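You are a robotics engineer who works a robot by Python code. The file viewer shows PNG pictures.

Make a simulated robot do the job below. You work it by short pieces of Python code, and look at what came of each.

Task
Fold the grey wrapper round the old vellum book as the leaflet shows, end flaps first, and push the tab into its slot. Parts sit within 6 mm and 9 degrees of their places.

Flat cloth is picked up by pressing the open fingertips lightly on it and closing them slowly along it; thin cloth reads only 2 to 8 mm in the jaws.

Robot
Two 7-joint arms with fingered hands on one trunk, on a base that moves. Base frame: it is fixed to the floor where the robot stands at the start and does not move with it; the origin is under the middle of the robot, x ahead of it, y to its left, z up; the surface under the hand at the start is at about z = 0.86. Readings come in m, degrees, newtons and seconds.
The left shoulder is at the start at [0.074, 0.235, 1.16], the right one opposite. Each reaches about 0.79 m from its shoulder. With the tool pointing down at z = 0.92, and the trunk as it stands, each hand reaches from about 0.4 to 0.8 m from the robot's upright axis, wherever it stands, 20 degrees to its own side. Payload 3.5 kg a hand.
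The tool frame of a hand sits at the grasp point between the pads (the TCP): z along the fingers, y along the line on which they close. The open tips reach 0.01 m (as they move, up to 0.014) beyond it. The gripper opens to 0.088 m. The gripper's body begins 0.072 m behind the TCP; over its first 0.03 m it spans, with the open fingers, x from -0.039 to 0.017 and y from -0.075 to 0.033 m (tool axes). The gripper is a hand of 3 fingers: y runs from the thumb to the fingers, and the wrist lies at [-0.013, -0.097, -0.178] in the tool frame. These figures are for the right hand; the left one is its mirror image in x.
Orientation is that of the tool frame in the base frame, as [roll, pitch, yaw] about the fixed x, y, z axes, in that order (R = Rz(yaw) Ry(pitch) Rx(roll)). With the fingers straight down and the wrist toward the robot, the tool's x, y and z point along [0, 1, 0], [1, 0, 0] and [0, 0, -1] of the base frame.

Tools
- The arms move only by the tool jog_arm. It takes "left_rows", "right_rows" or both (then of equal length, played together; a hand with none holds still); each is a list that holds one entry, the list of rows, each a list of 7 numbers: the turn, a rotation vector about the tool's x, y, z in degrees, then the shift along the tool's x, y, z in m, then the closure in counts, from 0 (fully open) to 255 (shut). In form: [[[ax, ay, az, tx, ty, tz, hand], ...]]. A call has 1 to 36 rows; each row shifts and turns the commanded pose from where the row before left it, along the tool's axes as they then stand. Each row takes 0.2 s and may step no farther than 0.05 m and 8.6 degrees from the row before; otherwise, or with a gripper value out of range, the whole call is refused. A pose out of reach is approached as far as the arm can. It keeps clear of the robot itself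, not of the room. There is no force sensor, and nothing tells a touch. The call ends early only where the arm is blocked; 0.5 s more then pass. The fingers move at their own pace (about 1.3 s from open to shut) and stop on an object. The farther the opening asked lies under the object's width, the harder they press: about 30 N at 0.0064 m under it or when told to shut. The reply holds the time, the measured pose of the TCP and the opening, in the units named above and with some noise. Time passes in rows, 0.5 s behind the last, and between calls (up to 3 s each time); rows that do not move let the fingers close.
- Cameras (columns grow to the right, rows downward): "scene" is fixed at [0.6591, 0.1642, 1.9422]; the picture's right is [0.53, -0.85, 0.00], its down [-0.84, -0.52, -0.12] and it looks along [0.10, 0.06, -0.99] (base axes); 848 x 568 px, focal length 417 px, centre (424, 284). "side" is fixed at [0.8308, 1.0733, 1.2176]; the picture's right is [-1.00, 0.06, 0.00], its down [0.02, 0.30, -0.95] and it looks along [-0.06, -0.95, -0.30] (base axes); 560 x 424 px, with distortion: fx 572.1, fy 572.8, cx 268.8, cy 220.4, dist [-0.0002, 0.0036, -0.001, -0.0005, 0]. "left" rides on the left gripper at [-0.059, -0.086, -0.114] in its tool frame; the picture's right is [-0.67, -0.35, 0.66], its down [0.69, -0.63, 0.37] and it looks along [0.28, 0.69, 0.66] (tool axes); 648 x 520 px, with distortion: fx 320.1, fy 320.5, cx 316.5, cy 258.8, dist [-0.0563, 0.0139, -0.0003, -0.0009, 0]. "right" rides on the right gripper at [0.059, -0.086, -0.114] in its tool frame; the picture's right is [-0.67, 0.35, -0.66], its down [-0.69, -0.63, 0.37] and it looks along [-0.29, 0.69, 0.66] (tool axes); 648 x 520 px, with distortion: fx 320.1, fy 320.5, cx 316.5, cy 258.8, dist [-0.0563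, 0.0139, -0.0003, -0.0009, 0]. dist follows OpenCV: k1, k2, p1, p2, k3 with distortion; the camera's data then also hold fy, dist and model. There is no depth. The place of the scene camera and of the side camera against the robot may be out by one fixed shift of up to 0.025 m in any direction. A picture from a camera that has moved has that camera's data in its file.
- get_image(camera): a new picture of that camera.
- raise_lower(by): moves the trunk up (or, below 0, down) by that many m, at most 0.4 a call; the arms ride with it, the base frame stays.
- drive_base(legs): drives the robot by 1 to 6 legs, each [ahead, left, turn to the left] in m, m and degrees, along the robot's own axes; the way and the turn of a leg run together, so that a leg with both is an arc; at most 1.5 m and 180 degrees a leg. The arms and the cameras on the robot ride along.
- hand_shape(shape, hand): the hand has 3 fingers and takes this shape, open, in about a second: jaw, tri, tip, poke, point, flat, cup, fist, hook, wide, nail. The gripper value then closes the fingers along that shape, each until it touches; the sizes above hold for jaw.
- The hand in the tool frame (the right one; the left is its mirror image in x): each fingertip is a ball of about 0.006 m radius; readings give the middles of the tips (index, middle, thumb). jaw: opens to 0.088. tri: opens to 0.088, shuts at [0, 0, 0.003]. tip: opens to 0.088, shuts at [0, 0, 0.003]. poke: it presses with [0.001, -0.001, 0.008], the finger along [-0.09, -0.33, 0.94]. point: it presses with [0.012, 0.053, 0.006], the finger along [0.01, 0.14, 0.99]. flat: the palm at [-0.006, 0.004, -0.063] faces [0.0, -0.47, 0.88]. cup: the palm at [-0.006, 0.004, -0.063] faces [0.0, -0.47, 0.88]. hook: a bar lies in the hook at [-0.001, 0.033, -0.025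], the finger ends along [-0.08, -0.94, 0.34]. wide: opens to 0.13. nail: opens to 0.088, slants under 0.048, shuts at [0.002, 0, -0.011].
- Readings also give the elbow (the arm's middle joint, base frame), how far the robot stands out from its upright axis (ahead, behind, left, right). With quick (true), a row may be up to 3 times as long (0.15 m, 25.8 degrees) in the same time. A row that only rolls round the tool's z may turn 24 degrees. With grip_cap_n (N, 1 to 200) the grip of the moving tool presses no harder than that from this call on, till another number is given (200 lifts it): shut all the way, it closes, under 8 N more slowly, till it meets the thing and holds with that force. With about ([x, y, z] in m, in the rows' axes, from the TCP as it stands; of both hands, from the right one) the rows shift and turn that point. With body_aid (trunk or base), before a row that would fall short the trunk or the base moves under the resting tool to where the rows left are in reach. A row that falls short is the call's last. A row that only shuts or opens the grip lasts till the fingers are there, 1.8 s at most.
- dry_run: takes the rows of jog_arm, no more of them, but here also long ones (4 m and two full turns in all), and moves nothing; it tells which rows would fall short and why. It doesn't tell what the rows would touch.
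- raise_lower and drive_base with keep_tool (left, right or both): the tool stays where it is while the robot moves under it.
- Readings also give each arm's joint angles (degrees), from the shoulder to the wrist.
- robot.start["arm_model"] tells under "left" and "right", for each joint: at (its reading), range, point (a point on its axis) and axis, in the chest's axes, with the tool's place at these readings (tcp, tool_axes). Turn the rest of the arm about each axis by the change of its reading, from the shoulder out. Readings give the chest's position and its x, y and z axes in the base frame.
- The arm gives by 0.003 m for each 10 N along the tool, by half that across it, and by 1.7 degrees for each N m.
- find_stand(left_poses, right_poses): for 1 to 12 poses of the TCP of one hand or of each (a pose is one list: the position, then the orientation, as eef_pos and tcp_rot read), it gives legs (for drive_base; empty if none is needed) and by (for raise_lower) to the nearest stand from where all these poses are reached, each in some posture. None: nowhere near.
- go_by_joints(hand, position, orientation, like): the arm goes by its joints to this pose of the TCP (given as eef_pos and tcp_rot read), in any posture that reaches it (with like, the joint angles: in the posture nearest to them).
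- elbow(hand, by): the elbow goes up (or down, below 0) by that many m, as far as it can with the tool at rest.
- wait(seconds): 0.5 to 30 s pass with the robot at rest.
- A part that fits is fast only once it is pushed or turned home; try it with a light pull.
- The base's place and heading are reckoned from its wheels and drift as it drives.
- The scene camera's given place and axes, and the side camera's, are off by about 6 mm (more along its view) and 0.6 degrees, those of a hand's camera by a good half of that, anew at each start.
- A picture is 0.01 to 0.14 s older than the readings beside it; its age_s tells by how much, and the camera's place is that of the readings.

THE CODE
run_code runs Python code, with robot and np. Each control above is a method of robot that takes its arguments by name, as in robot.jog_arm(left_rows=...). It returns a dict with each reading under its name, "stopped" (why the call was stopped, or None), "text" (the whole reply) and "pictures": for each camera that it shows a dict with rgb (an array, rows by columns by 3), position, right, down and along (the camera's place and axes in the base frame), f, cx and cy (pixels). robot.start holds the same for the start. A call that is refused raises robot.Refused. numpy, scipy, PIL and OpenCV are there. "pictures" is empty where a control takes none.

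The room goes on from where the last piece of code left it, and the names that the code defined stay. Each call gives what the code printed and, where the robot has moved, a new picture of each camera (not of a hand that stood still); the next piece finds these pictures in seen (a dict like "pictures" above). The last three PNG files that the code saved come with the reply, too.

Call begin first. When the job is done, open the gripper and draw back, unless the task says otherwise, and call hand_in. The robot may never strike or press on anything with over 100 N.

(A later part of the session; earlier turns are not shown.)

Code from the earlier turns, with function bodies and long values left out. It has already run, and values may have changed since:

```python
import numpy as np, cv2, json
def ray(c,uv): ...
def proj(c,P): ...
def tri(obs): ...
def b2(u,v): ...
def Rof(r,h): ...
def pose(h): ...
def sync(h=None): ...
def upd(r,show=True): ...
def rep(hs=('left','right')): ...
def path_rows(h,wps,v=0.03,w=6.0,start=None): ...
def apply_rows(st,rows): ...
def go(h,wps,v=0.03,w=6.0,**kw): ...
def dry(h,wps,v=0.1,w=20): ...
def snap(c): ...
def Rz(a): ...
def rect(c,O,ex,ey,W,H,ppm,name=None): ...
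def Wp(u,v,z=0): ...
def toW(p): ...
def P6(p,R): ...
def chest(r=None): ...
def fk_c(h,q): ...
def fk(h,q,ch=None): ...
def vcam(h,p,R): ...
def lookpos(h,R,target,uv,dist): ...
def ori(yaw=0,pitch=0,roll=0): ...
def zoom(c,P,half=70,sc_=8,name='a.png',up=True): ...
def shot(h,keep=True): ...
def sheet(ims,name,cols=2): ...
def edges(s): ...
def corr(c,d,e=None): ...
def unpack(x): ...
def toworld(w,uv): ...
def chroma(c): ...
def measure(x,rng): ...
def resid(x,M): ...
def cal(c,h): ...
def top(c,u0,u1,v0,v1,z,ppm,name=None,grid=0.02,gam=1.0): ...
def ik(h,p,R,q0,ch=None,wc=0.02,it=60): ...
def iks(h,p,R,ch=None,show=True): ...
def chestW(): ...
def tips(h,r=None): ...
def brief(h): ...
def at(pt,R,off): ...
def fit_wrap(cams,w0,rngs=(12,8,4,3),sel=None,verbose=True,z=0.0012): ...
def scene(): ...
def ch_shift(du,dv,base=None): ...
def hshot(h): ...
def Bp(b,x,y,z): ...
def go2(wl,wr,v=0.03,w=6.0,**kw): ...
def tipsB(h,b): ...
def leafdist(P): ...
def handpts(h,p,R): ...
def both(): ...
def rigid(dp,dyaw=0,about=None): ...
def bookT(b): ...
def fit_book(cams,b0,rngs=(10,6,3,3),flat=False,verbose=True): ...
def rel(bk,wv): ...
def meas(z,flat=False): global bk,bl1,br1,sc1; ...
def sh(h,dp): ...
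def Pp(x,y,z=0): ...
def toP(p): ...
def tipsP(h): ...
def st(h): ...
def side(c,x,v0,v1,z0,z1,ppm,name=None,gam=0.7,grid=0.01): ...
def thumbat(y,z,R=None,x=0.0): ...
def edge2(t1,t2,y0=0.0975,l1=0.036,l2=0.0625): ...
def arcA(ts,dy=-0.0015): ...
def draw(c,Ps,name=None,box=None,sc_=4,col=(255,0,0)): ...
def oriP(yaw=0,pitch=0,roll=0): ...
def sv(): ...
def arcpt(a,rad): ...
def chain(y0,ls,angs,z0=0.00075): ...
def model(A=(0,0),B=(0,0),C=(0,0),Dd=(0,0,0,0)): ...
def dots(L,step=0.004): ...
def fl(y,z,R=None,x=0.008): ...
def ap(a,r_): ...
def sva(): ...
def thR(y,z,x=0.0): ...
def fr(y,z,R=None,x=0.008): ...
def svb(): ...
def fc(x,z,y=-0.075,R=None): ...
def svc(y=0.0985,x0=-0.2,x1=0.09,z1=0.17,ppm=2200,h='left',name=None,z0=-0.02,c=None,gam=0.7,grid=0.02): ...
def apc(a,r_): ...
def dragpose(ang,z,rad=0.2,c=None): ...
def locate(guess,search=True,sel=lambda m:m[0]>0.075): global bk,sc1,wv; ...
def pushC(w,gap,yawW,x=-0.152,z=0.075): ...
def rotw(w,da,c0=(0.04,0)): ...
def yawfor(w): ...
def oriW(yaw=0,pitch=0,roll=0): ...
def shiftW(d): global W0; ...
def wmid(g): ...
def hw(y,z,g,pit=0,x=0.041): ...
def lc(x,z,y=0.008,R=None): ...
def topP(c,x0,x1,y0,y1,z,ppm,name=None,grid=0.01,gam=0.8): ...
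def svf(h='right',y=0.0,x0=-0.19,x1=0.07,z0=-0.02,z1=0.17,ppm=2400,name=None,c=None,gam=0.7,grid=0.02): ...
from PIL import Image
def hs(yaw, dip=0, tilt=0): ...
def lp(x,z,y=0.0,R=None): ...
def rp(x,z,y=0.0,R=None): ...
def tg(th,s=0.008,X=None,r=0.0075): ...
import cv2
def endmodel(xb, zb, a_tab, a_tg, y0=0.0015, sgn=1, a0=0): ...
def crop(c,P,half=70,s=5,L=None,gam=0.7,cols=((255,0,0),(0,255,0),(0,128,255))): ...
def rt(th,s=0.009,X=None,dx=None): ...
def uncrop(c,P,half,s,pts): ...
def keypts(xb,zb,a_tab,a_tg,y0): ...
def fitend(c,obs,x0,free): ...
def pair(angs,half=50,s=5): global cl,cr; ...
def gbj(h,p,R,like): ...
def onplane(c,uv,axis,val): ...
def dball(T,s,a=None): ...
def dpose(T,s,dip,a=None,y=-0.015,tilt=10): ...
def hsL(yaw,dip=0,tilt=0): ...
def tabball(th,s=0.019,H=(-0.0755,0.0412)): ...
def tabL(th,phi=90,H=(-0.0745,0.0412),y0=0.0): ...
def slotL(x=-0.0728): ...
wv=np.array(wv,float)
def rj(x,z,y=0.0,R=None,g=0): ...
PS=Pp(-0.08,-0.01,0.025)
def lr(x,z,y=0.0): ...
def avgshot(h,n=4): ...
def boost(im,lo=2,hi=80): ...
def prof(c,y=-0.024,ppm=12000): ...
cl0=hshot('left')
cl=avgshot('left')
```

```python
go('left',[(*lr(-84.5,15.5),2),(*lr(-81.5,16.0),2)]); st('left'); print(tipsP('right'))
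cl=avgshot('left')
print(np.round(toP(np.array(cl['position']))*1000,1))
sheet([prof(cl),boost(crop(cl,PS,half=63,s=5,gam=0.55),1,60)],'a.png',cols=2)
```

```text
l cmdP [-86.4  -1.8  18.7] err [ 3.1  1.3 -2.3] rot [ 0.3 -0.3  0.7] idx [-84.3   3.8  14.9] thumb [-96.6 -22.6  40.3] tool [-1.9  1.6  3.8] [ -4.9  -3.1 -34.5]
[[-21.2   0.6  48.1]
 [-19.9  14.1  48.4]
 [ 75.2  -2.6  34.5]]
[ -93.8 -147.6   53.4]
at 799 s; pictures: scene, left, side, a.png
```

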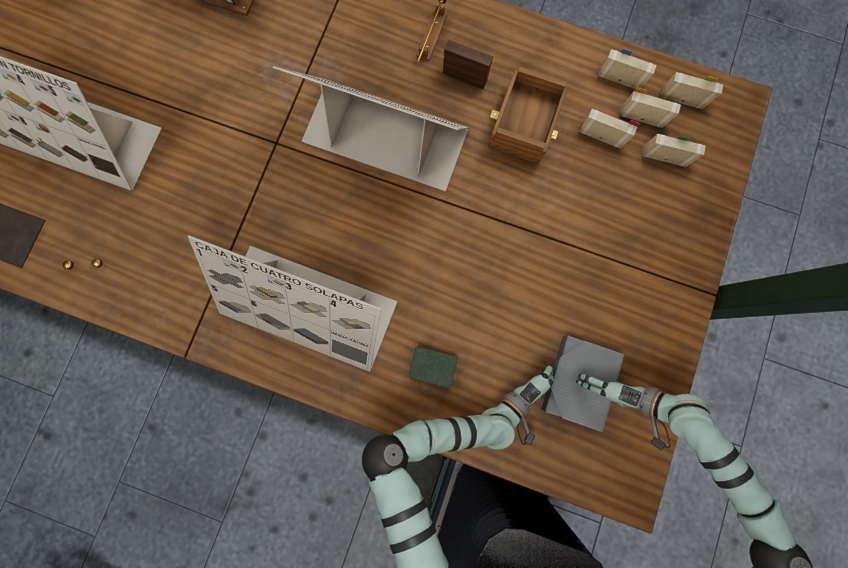

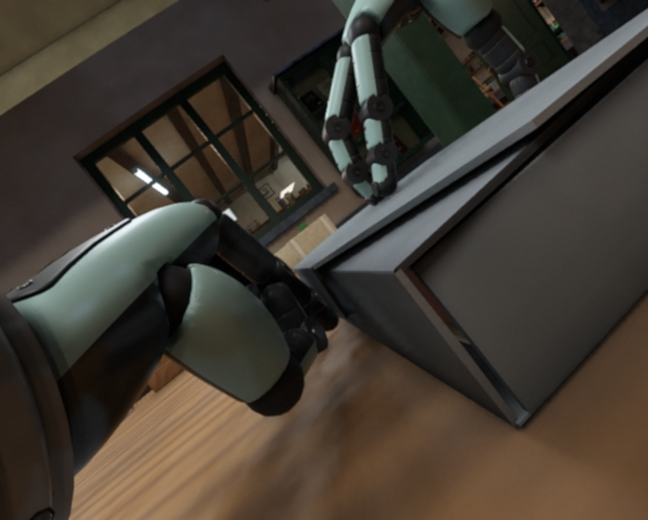

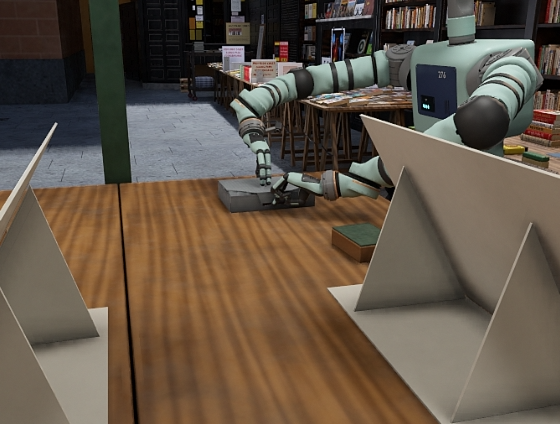

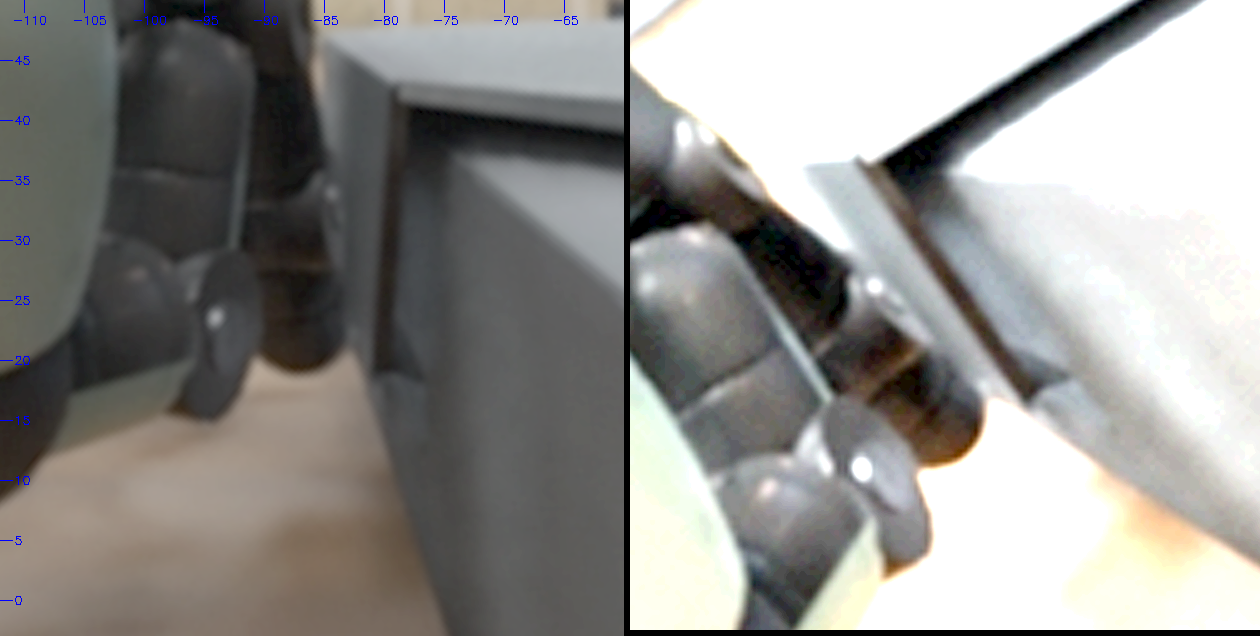

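```python
go('left',[(*lr(-79.0,17.0),2),(*lr(-77.0,17.5),2)]); st('left'); print(tipsP('right'))
cl=avgshot('left')
print(np.round(toP(np.array(cl['position']))*1000,1))
sheet([prof(cl),boost(crop(cl,PS,half=63,s=5,gam=0.55),1,60)],'a.png',cols=2)
```

```text
l cmdP [-81.9  -1.8  20.2] err [ 2.4  3.2 -3. ] rot [ 0.3 -0.3  0.8] idx [-83.    3.1  16.5] thumb [-93.9 -23.3  41.2] tool [-0.8  1.8  2.7] [ -4.9  -3.1 -34.5]
[[-20.9   0.1  48.8]
 [-20.4  14.5  49.5]
 [ 77.   -3.1  34.6]]
[ -90.  -148.9   51.6]
at 803 s; pictures: scene, left, side, a.png
```

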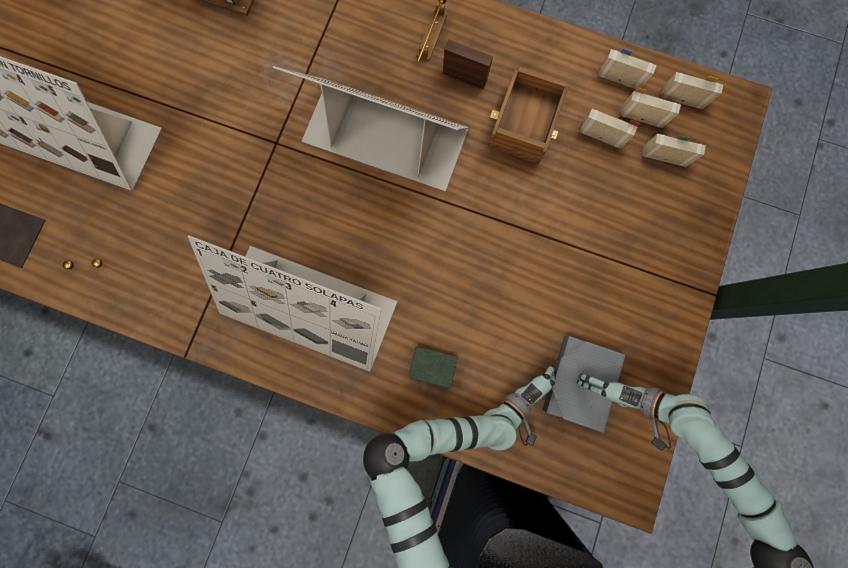

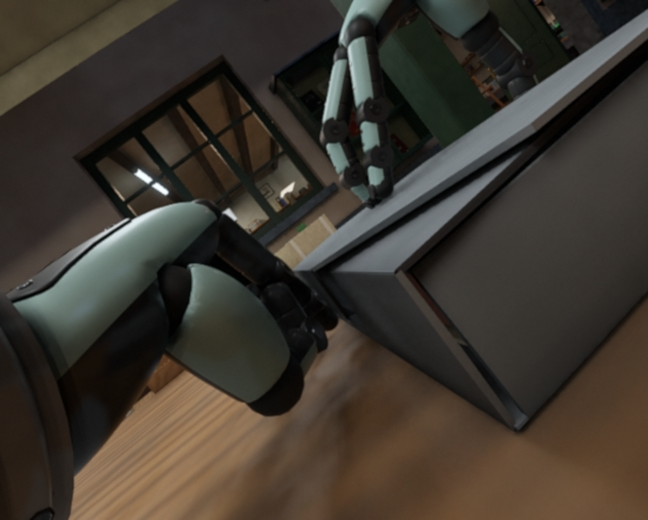

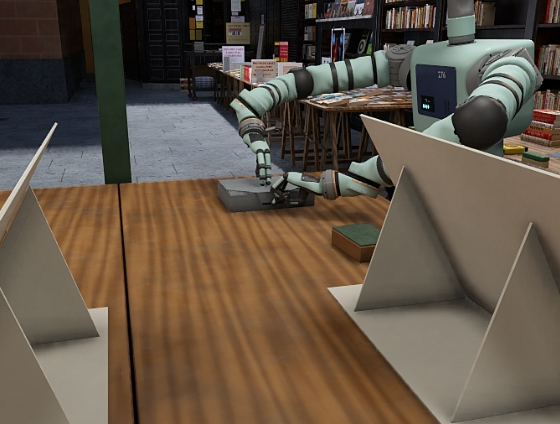

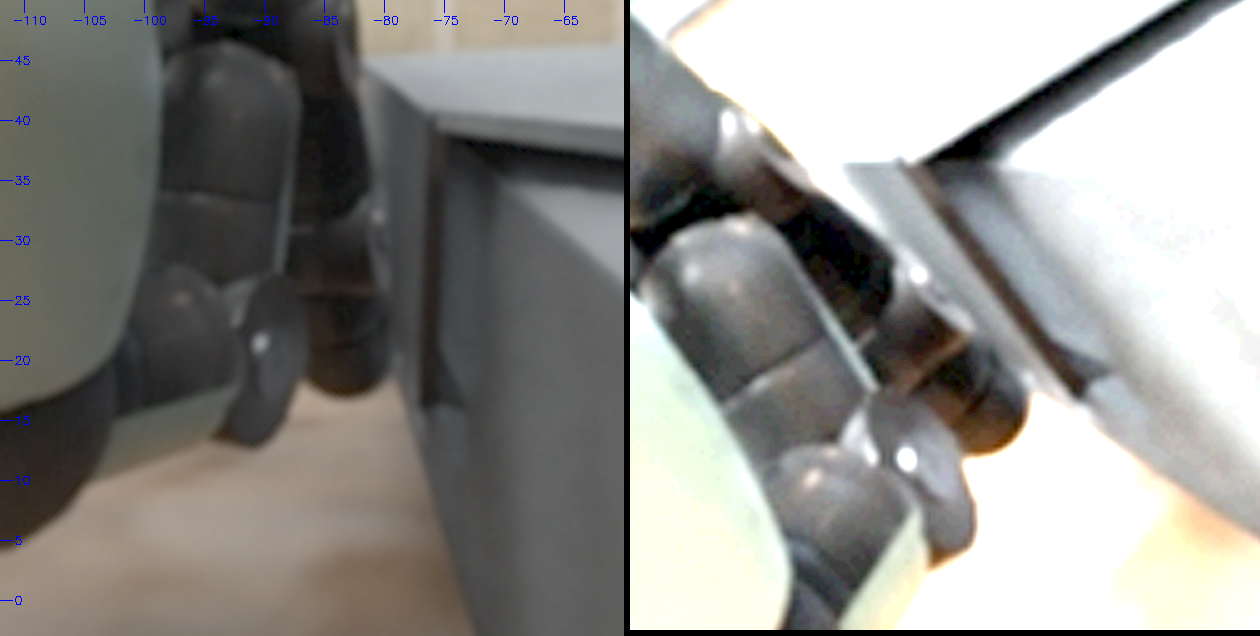

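```python
go('left',[(*lr(-83.0,17.0),3),(*lr(-86.0,17.0),2)]); st('left')
cl0=avgshot('left',2)
go('left',[(*lr(-92.0,17.0),3)]); st('left'); print(tipsP('right'))
cl=avgshot('left')
print(np.round(toP(np.array(cl0['position']))*1000,1),np.round(toP(np.array(cl['position']))*1000,1))
sheet([prof(cl0),prof(cl),boost(crop(cl,PS,half=63,s=5,gam=0.55),1,60)],'a.png',cols=3)
```

```text
l cmdP [-90.9  -1.8  19.7] err [ 2.6 -1.6  0.9] rot [ 0.2 -0.3  0.4] idx [-85.4   3.1  18.8] thumb [-98.3 -23.1  44.5] tool [-2.3  1.3  4.1] [ -4.9  -3.1 -34.5]
l cmdP [-96.9  -1.8  19.7] err [ 2.  -1.7  0.2] rot [ 0.2 -0.3  0.3] idx [-93.1   1.1  18.3] thumb [-104.3  -23.7   43.8] tool [-1.3  0.1  2.5] [ -4.9  -3.1 -34.5]
[[-20.3  -1.2  47.1]
 [-20.1  11.9  46.7]
 [ 74.7  -5.4  33.9]]
[ -96.5 -150.    54.3] [-102.7 -148.9   54.2]
at 807 s; pictures: scene, left, side, a.png
```

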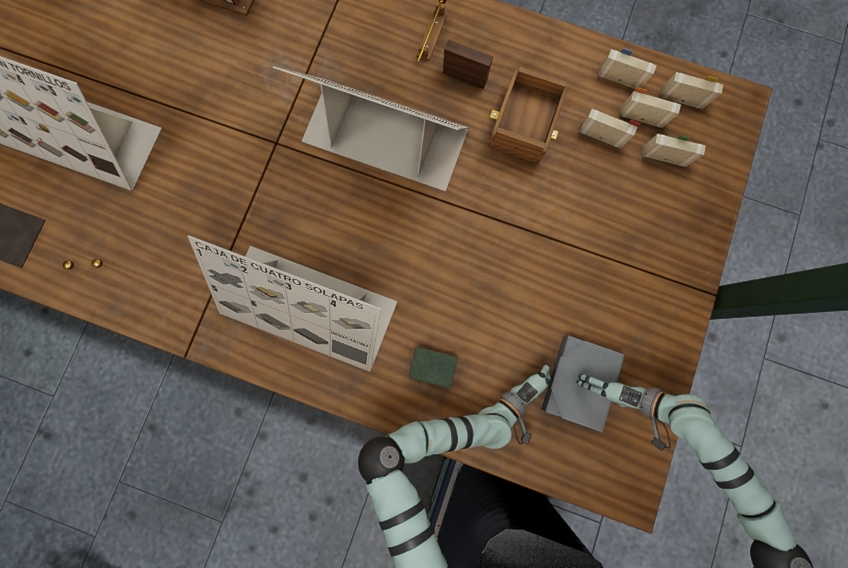

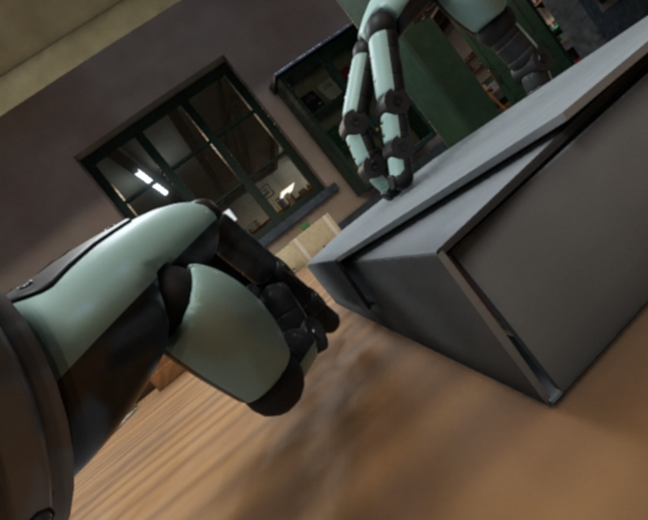

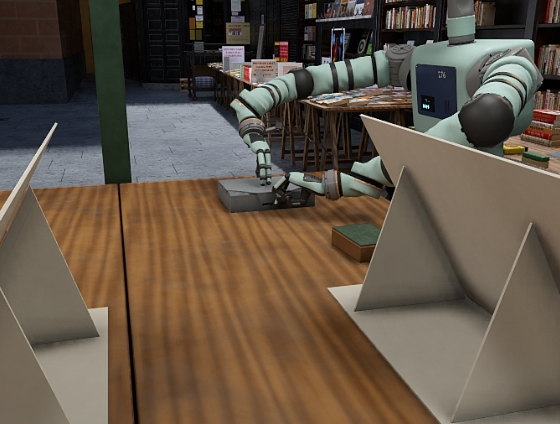

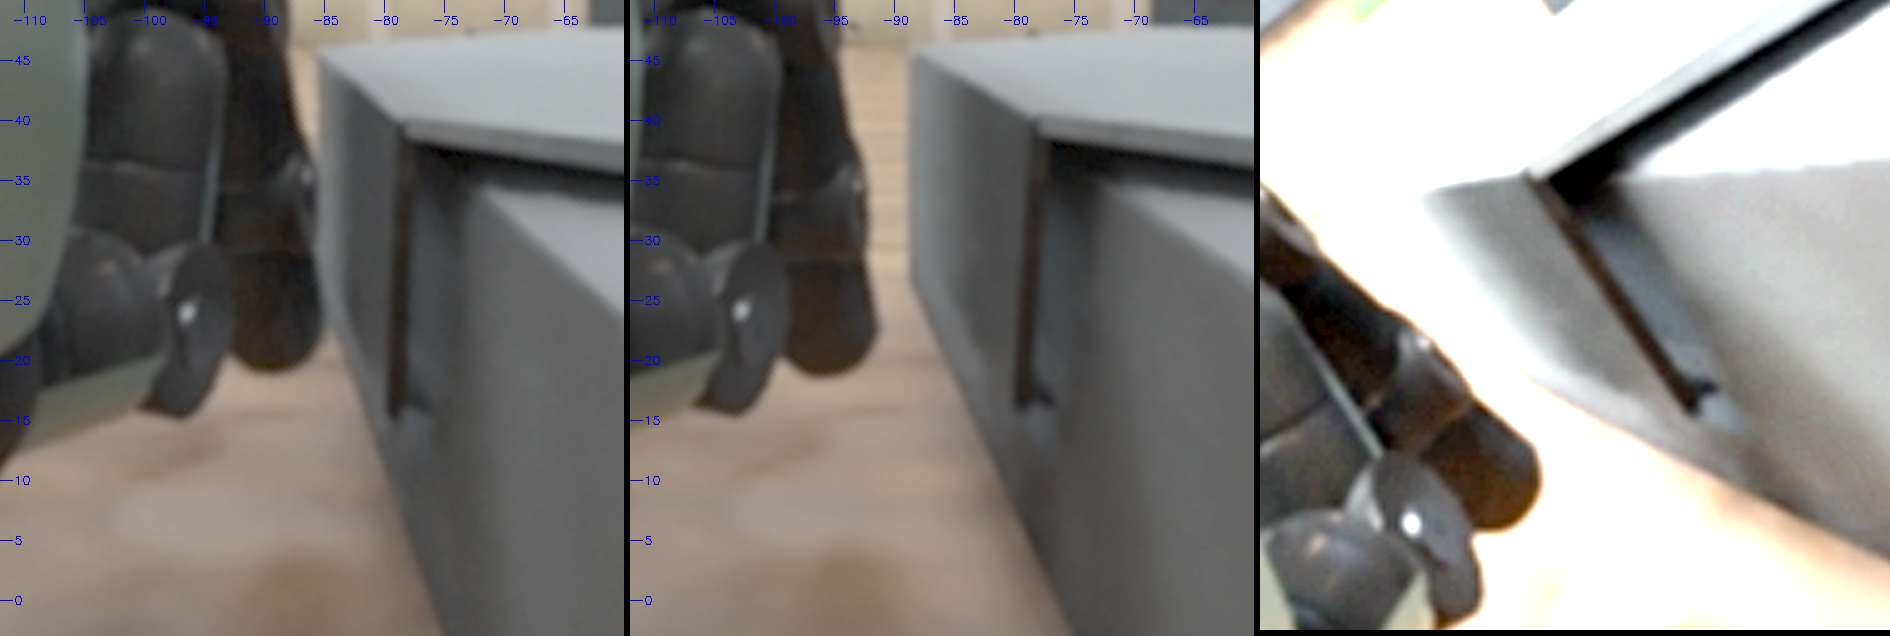

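```python
go('right',[(*rj(0.079,0.0345,-0.004),3),(*rj(0.083,0.039,-0.004),3)]); print(tipsP('right'))
cl0=avgshot('left',2)
go('right',[(*rj(0.088,0.050,-0.004),4),(*rj(0.10,0.085,-0.004),5)]); print(tipsP('right'))
upd(robot.wait(seconds=5),False)
cl=avgshot('left')
print(np.round(toP(np.array(cl['position']))*1000,1))
sheet([prof(cl0),prof(cl),boost(crop(cl,PS,half=63,s=5,gam=0.55),1,60)],'a.png',cols=3)
c=scene(); topP(c,-0.12,0.12,-0.13,0.13,0.041,3500,'b.png',grid=0.02);
```

```text
[[-13.3   0.8  55.9]
 [-13.1  13.9  55.5]
 [ 85.5  -3.1  40.8]]
[[  2.7  -0.4 103.1]
 [  2.9  12.7 102.7]
 [101.4  -4.2  87.8]]
[-103.1 -148.8   54.2]
at 818 s; pictures: scene, right, side, a.png, b.png
```

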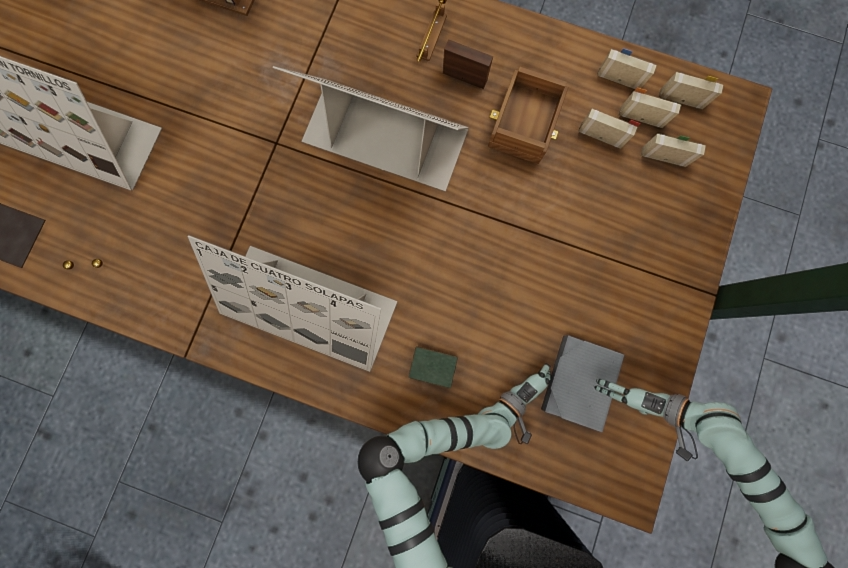

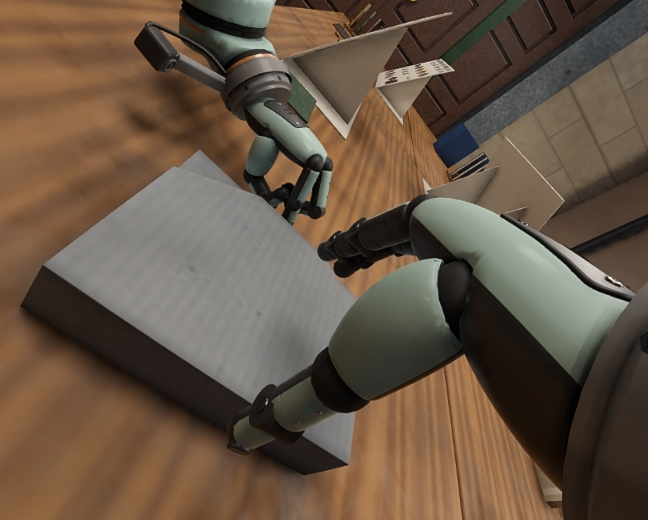

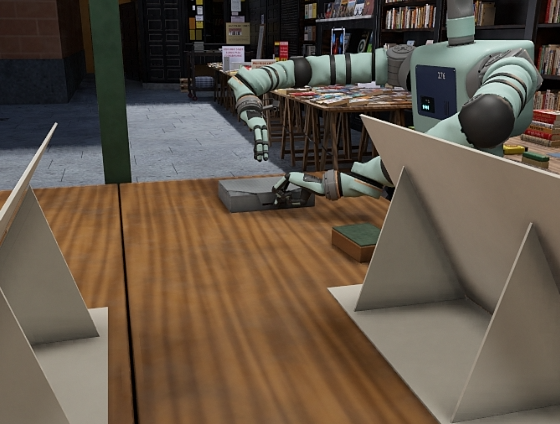

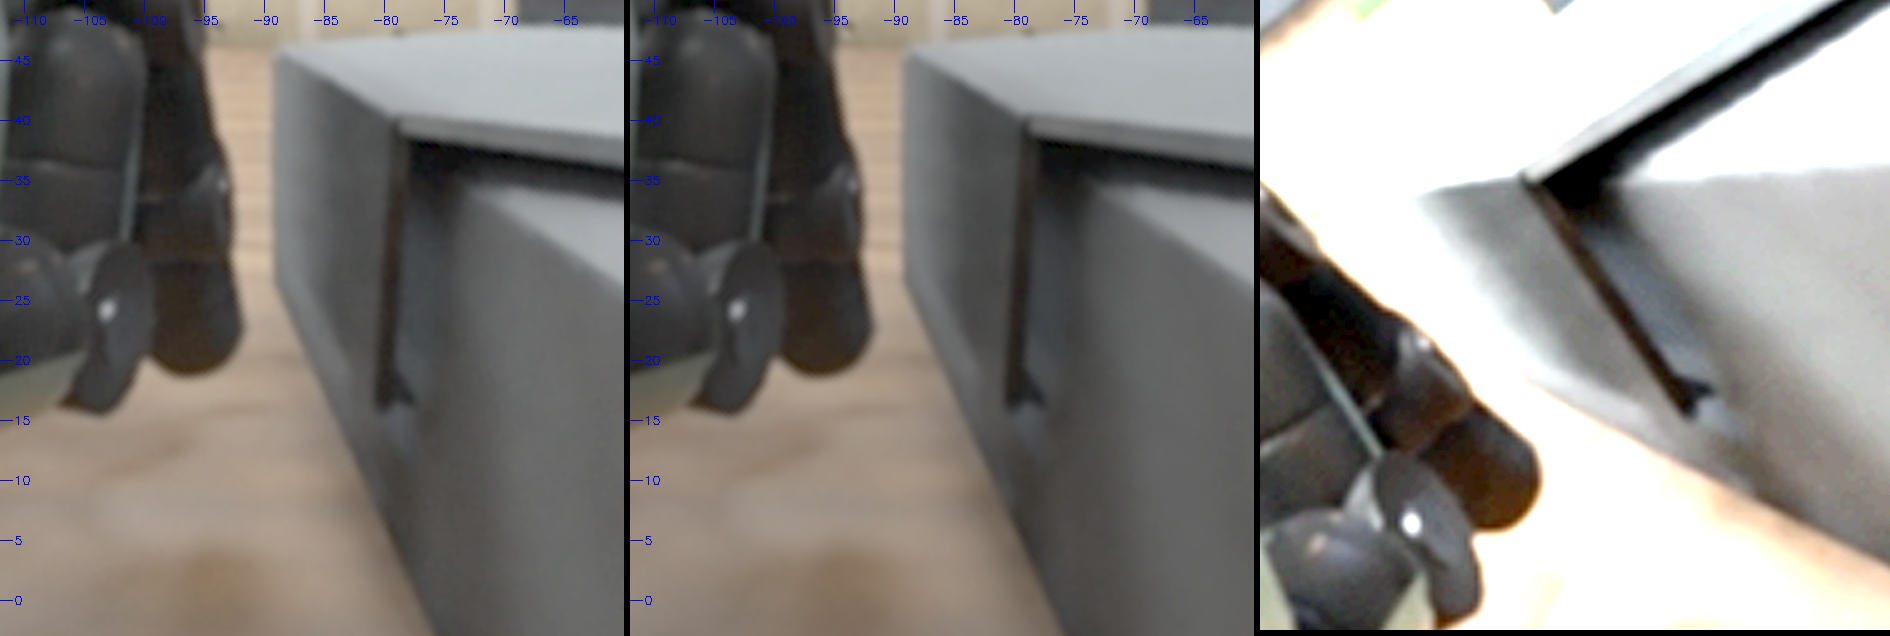

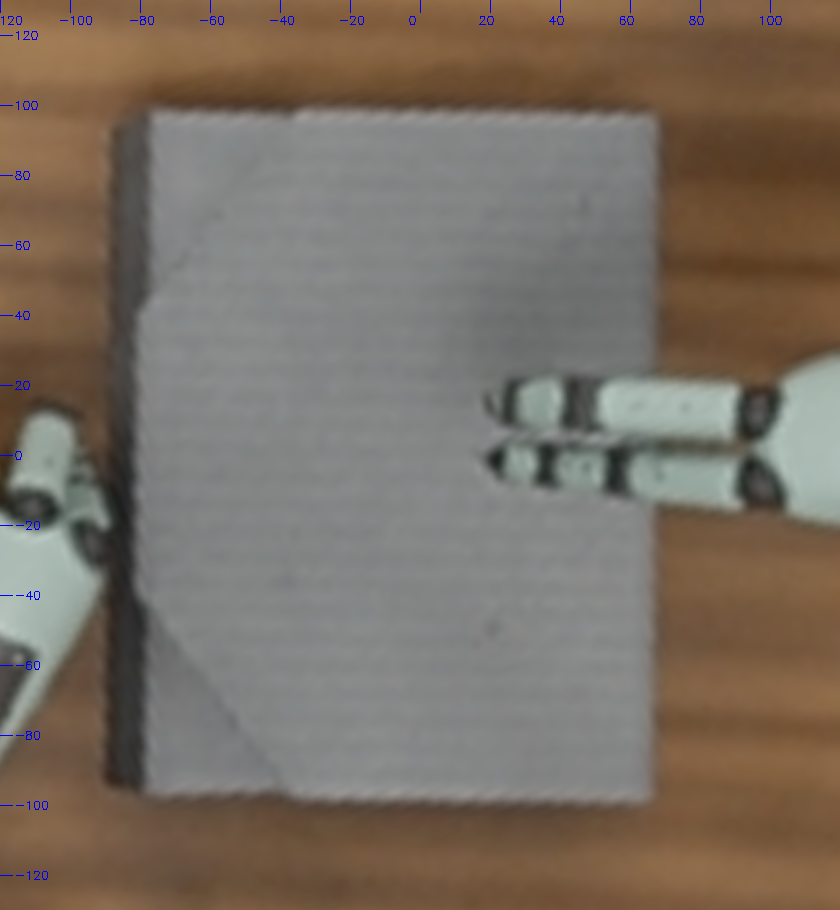

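```python
go('left',[(*lr(-115,25),4),(*lr(-135,70),6)])
RI=oriW(-40,35,-8)
w=[(*lp(-0.15,0.06,0.035,RI),8)]
print(dry('left',w)); go('left',w); rep(('left',))
w=[(*rj(0.19,0.07,0.03,oriW(60,25,0)),14)]
print(dry('right',w)); go('right',w); rep(('right',))
cl=avgshot('left',2); cr=avgshot('right',2); c=scene()
wv[1]+=0.0015; wv[2]-=0.4
L=model((90,90),(90,90),(90,90),(90,90,90,90))
def g(im,gam=0.6): return (255*(im/255.)**gam).astype(np.uint8)
sheet([g(cl['rgb']),g(cr['rgb']),g(draw(cl,[dots(L)],None,None,1)),g(draw(cr,[dots(L)],None,None,1))],'a.png')
```

```text
every row is in reach
left fingertips at the last pose, as now bent (base frame): [[0.777, -0.077, 0.919], [0.76, -0.052, 0.95], [0.757, -0.065, 0.948]]
left p [ 0.7792 -0.0728  0.9212] rot [144.8, 7.8, 63.5] open 0.0002 err mm [ 4.2  1.  -0.3] deg 0.53 q [58.7, 71.0, -65.7, 98.3, 121.3, -1.2, -33.1] elb [0.3725, 0.1324, 1.0978]
t 822.8 base [0.2432, -0.3912, 12.3] chest [0.255, -0.3866, 1.1438] [0.9658, 0.2124, -0.1489]
every row is in reach
right fingertips at the last pose, as now bent (base frame): [[0.869, -0.323, 0.972], [0.883, -0.325, 0.971], [0.848, -0.41, 0.931]]
right p [ 0.8622 -0.3674  0.9544] rot [155.1, 0.1, 163.2] open 0.0827 err mm [0.3 1.1 2.3] deg 0.19 q [72.2, 57.6, -64.7, 83.8, 129.9, -34.0, -35.8] elb [0.6279, -0.7363, 1.1109]
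t 826.6 base [0.2432, -0.3912, 12.3] chest [0.2538, -0.386, 1.1453] [0.9662, 0.2125, -0.1462]
at 827 s; pictures: scene, right, left, side, a.png
```

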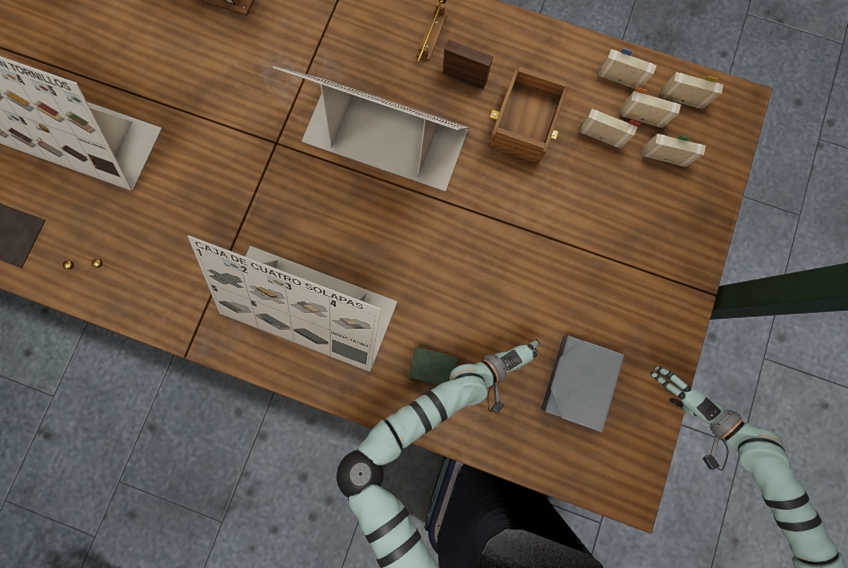

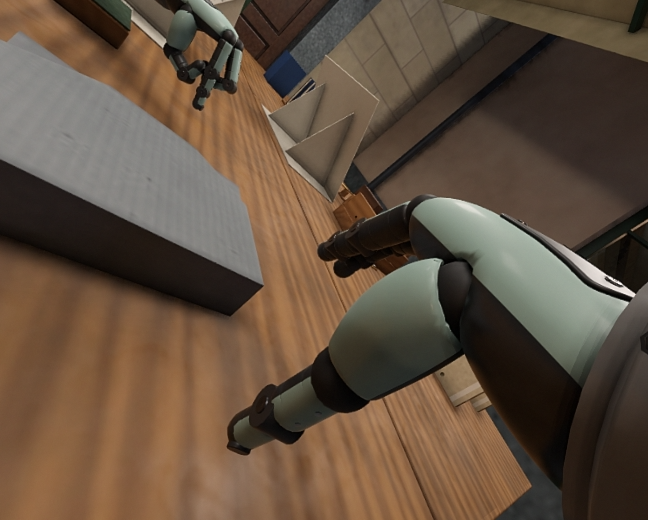

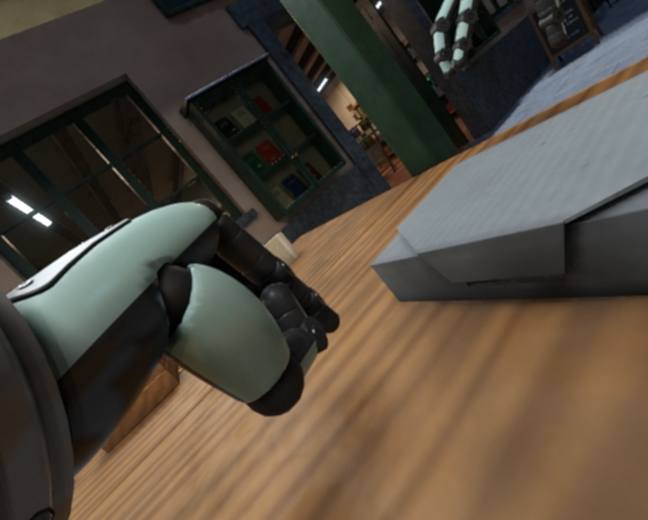

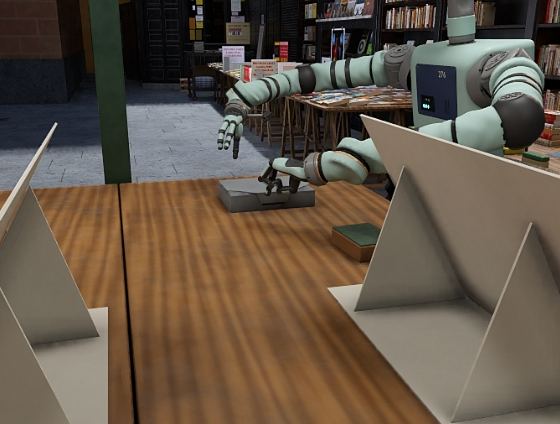

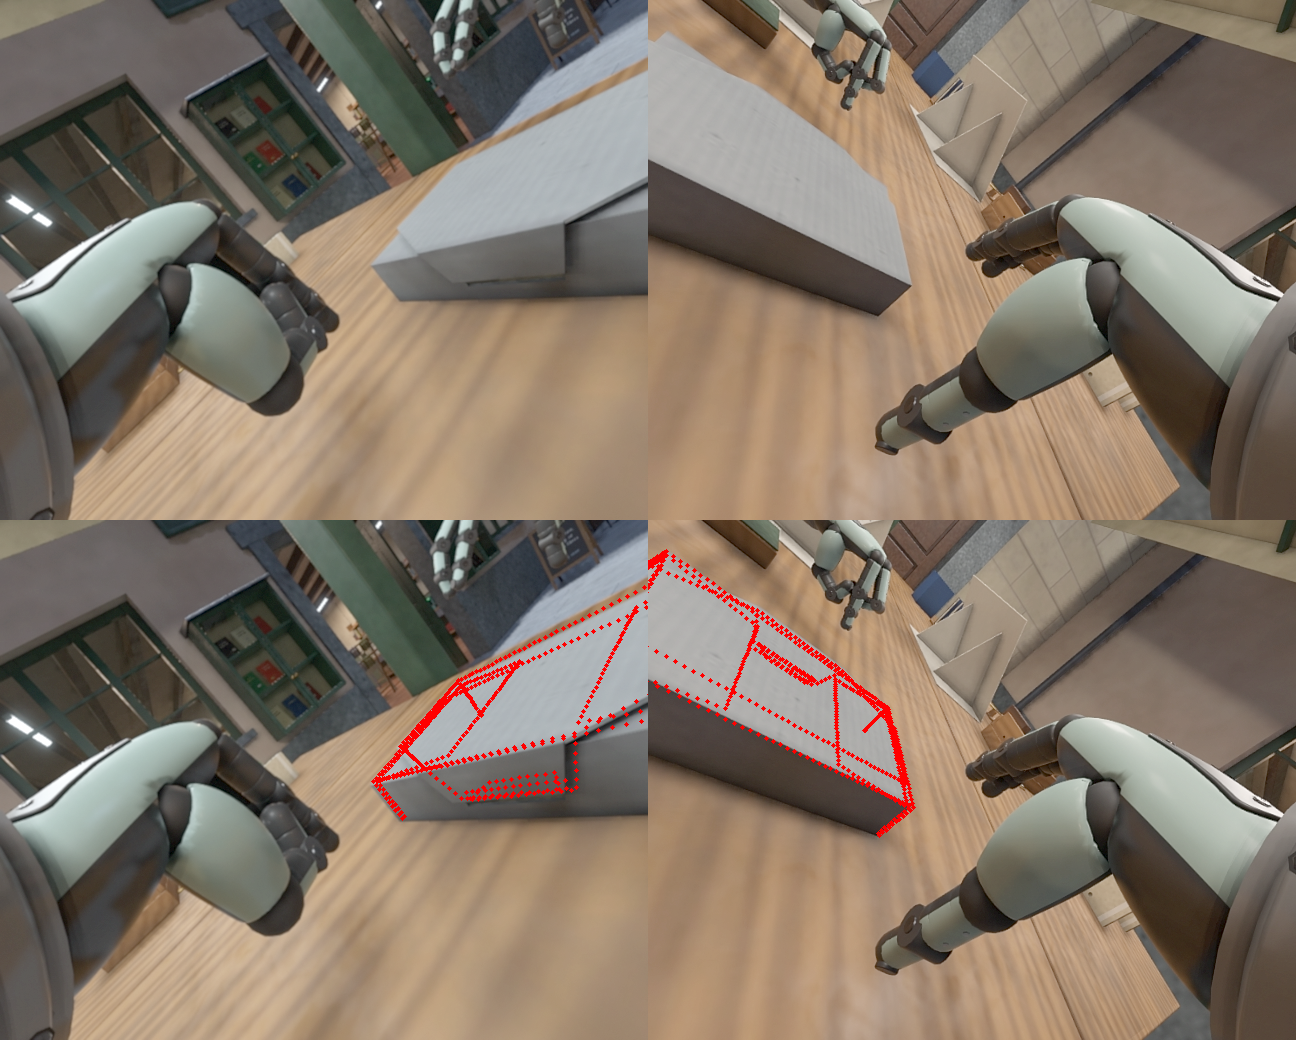

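```python
w=[(*lp(-0.20,0.16,-0.02,oriW(-40,20,-5)),10)]
print(dry('left',w)); go('left',w)
RB=oriW(20,30,0)
w=[(*rj(0.16,0.12,-0.10,oriW(40,25,0)),10),(at(Pp(0.06,-0.135,0.075),RB,np.zeros(3)),RB,0,12)]
print(dry('right',w))
p=Pp(0.06,-0.135,0.075)
print('finger',np.round(toP(p+RB.apply([0,0.05,0.003])),3),'thumb',np.round(toP(p+RB.apply([0,-0.05,0.003])),3),'cam',np.round(toP(p+RB.apply([0.059,-0.086,-0.114])),3),'wrist',np.round(toP(p+RB.apply([-0.013,-0.097,-0.178])),3)); iks('right',p,RB)
ss=[robot.get_image(camera='side')['pictures']['side']['rgb'].astype(float) for _ in range(4)]
s_=np.mean(ss,0)[160:230,200:335]
s_=cv2.resize((255*(s_/255)**0.6).astype(np.uint8),None,fx=8,fy=8,interpolation=cv2.INTER_CUBIC)
Image.fromarray(s_).save('a.png')
cs=[scene() for _ in range(4)]; c=dict(cs[0]); c['rgb']=np.mean([x['rgb'].astype(float) for x in cs],0).astype(np.uint8)
topP(c,-0.11,0.10,-0.12,0.12,0.040,4000,'b.png',grid=0.02,gam=0.6);
```

```text
every row is in reach
left fingertips at the last pose, as now bent (base frame): [[0.713, -0.039, 1.02], [0.703, -0.02, 1.057], [0.699, -0.032, 1.054]]
every row is in reach
right fingertips at the last pose, as now bent (base frame): [[0.69, -0.289, 0.958], [0.699, -0.299, 0.957], [0.62, -0.339, 0.91]]
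finger [ 0.045 -0.093  0.097] thumb [ 0.074 -0.174  0.047] cam [ 0.05  -0.279  0.131] wrist [ 0.131 -0.293  0.181]
   right [  39.   31.  -52.  137.   22. -100.   86.] margin 7 elbow [-0.4371 -0.5317  0.0615] wrist [-0.407  -0.2719  0.1805]
   right [  72.   45.  -83.  137.  145.  105. -121.] margin 7 elbow [-0.3437 -0.5506  0.2092] wrist [-0.407  -0.2719  0.1806]
at 829 s; pictures: scene, left, side, a.png, b.png
```

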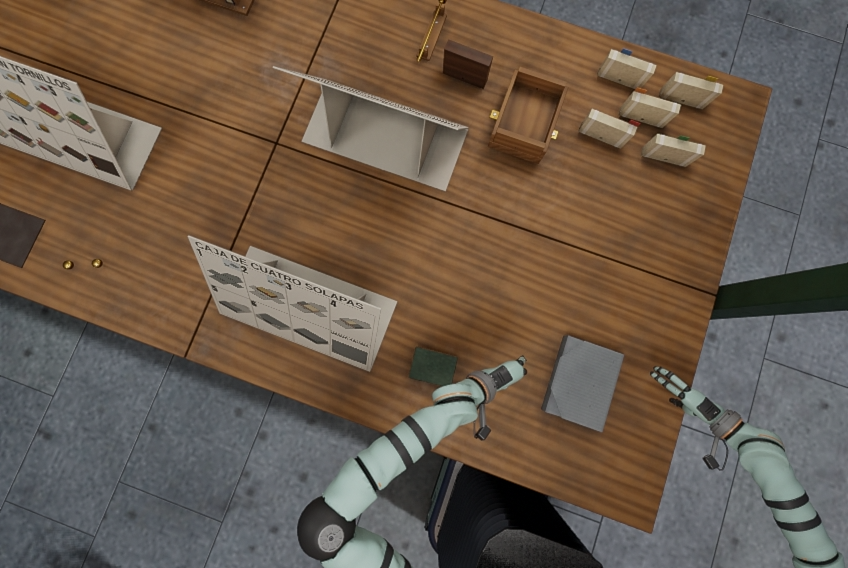

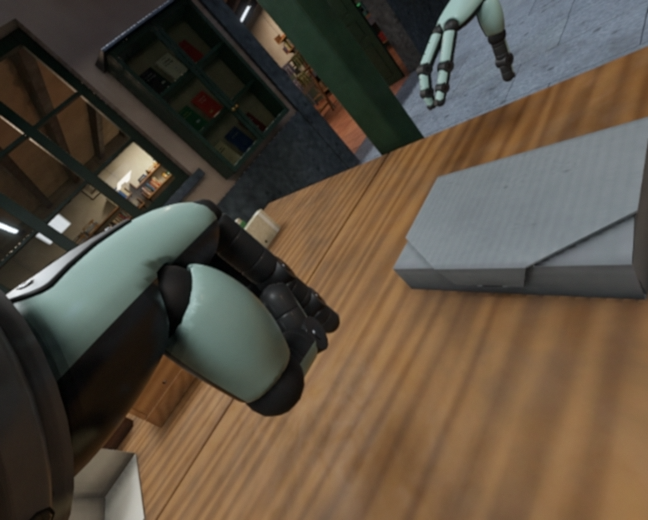

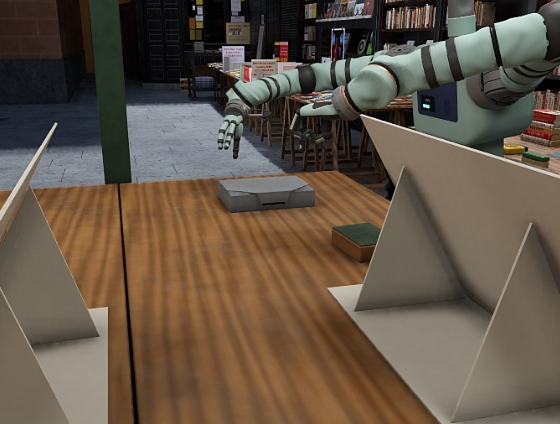

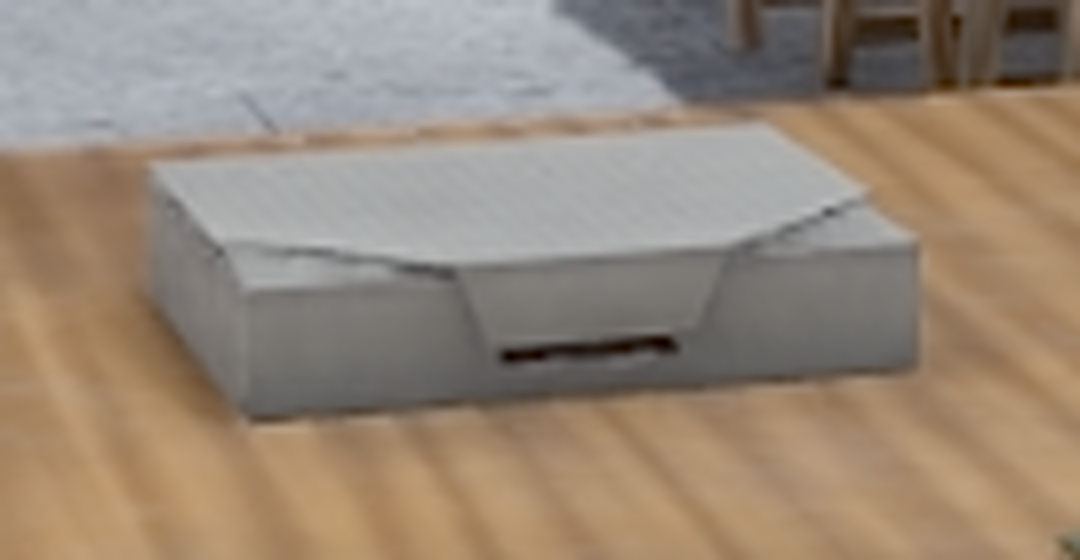

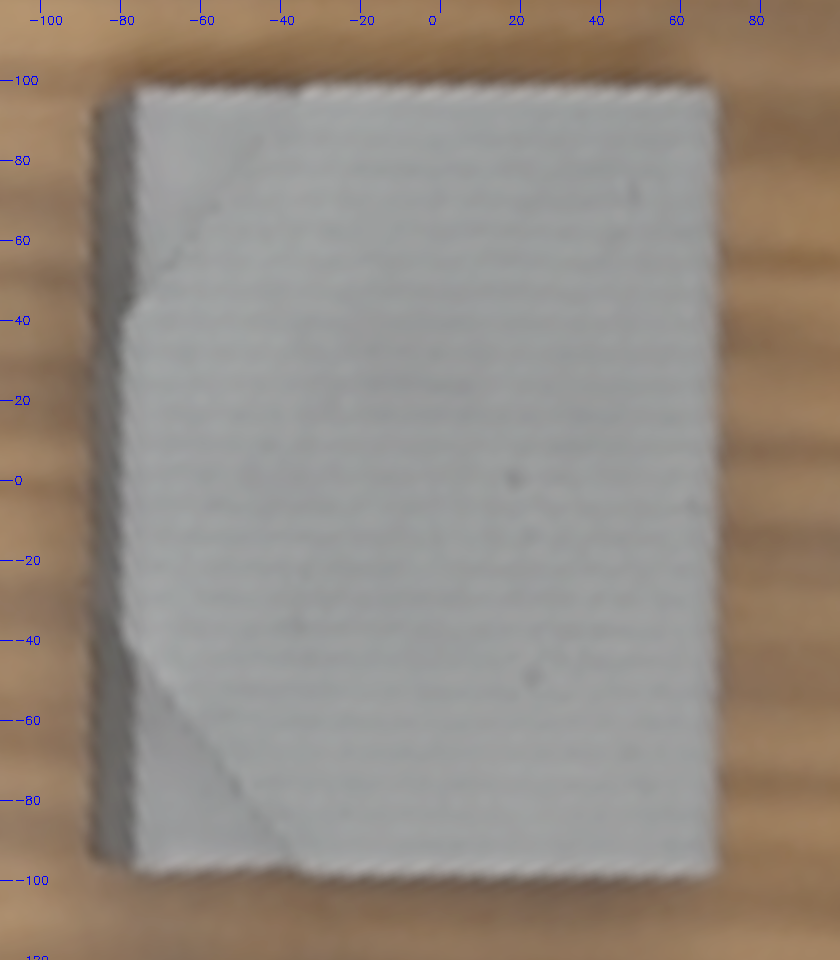

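```python
s0=robot.start['pictures']['scene']['rgb']; s1=c['rgb']
sheet([s0,s1],'a.png',cols=1)
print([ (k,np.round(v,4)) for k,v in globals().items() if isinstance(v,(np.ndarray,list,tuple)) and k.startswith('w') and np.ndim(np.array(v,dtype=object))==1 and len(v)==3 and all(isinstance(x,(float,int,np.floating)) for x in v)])
print(wv)
```

```text
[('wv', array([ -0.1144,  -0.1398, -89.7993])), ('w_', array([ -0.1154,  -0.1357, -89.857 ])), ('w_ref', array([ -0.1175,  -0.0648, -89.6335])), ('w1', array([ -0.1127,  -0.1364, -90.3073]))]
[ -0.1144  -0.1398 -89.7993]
at 829 s; pictures: a.png
```

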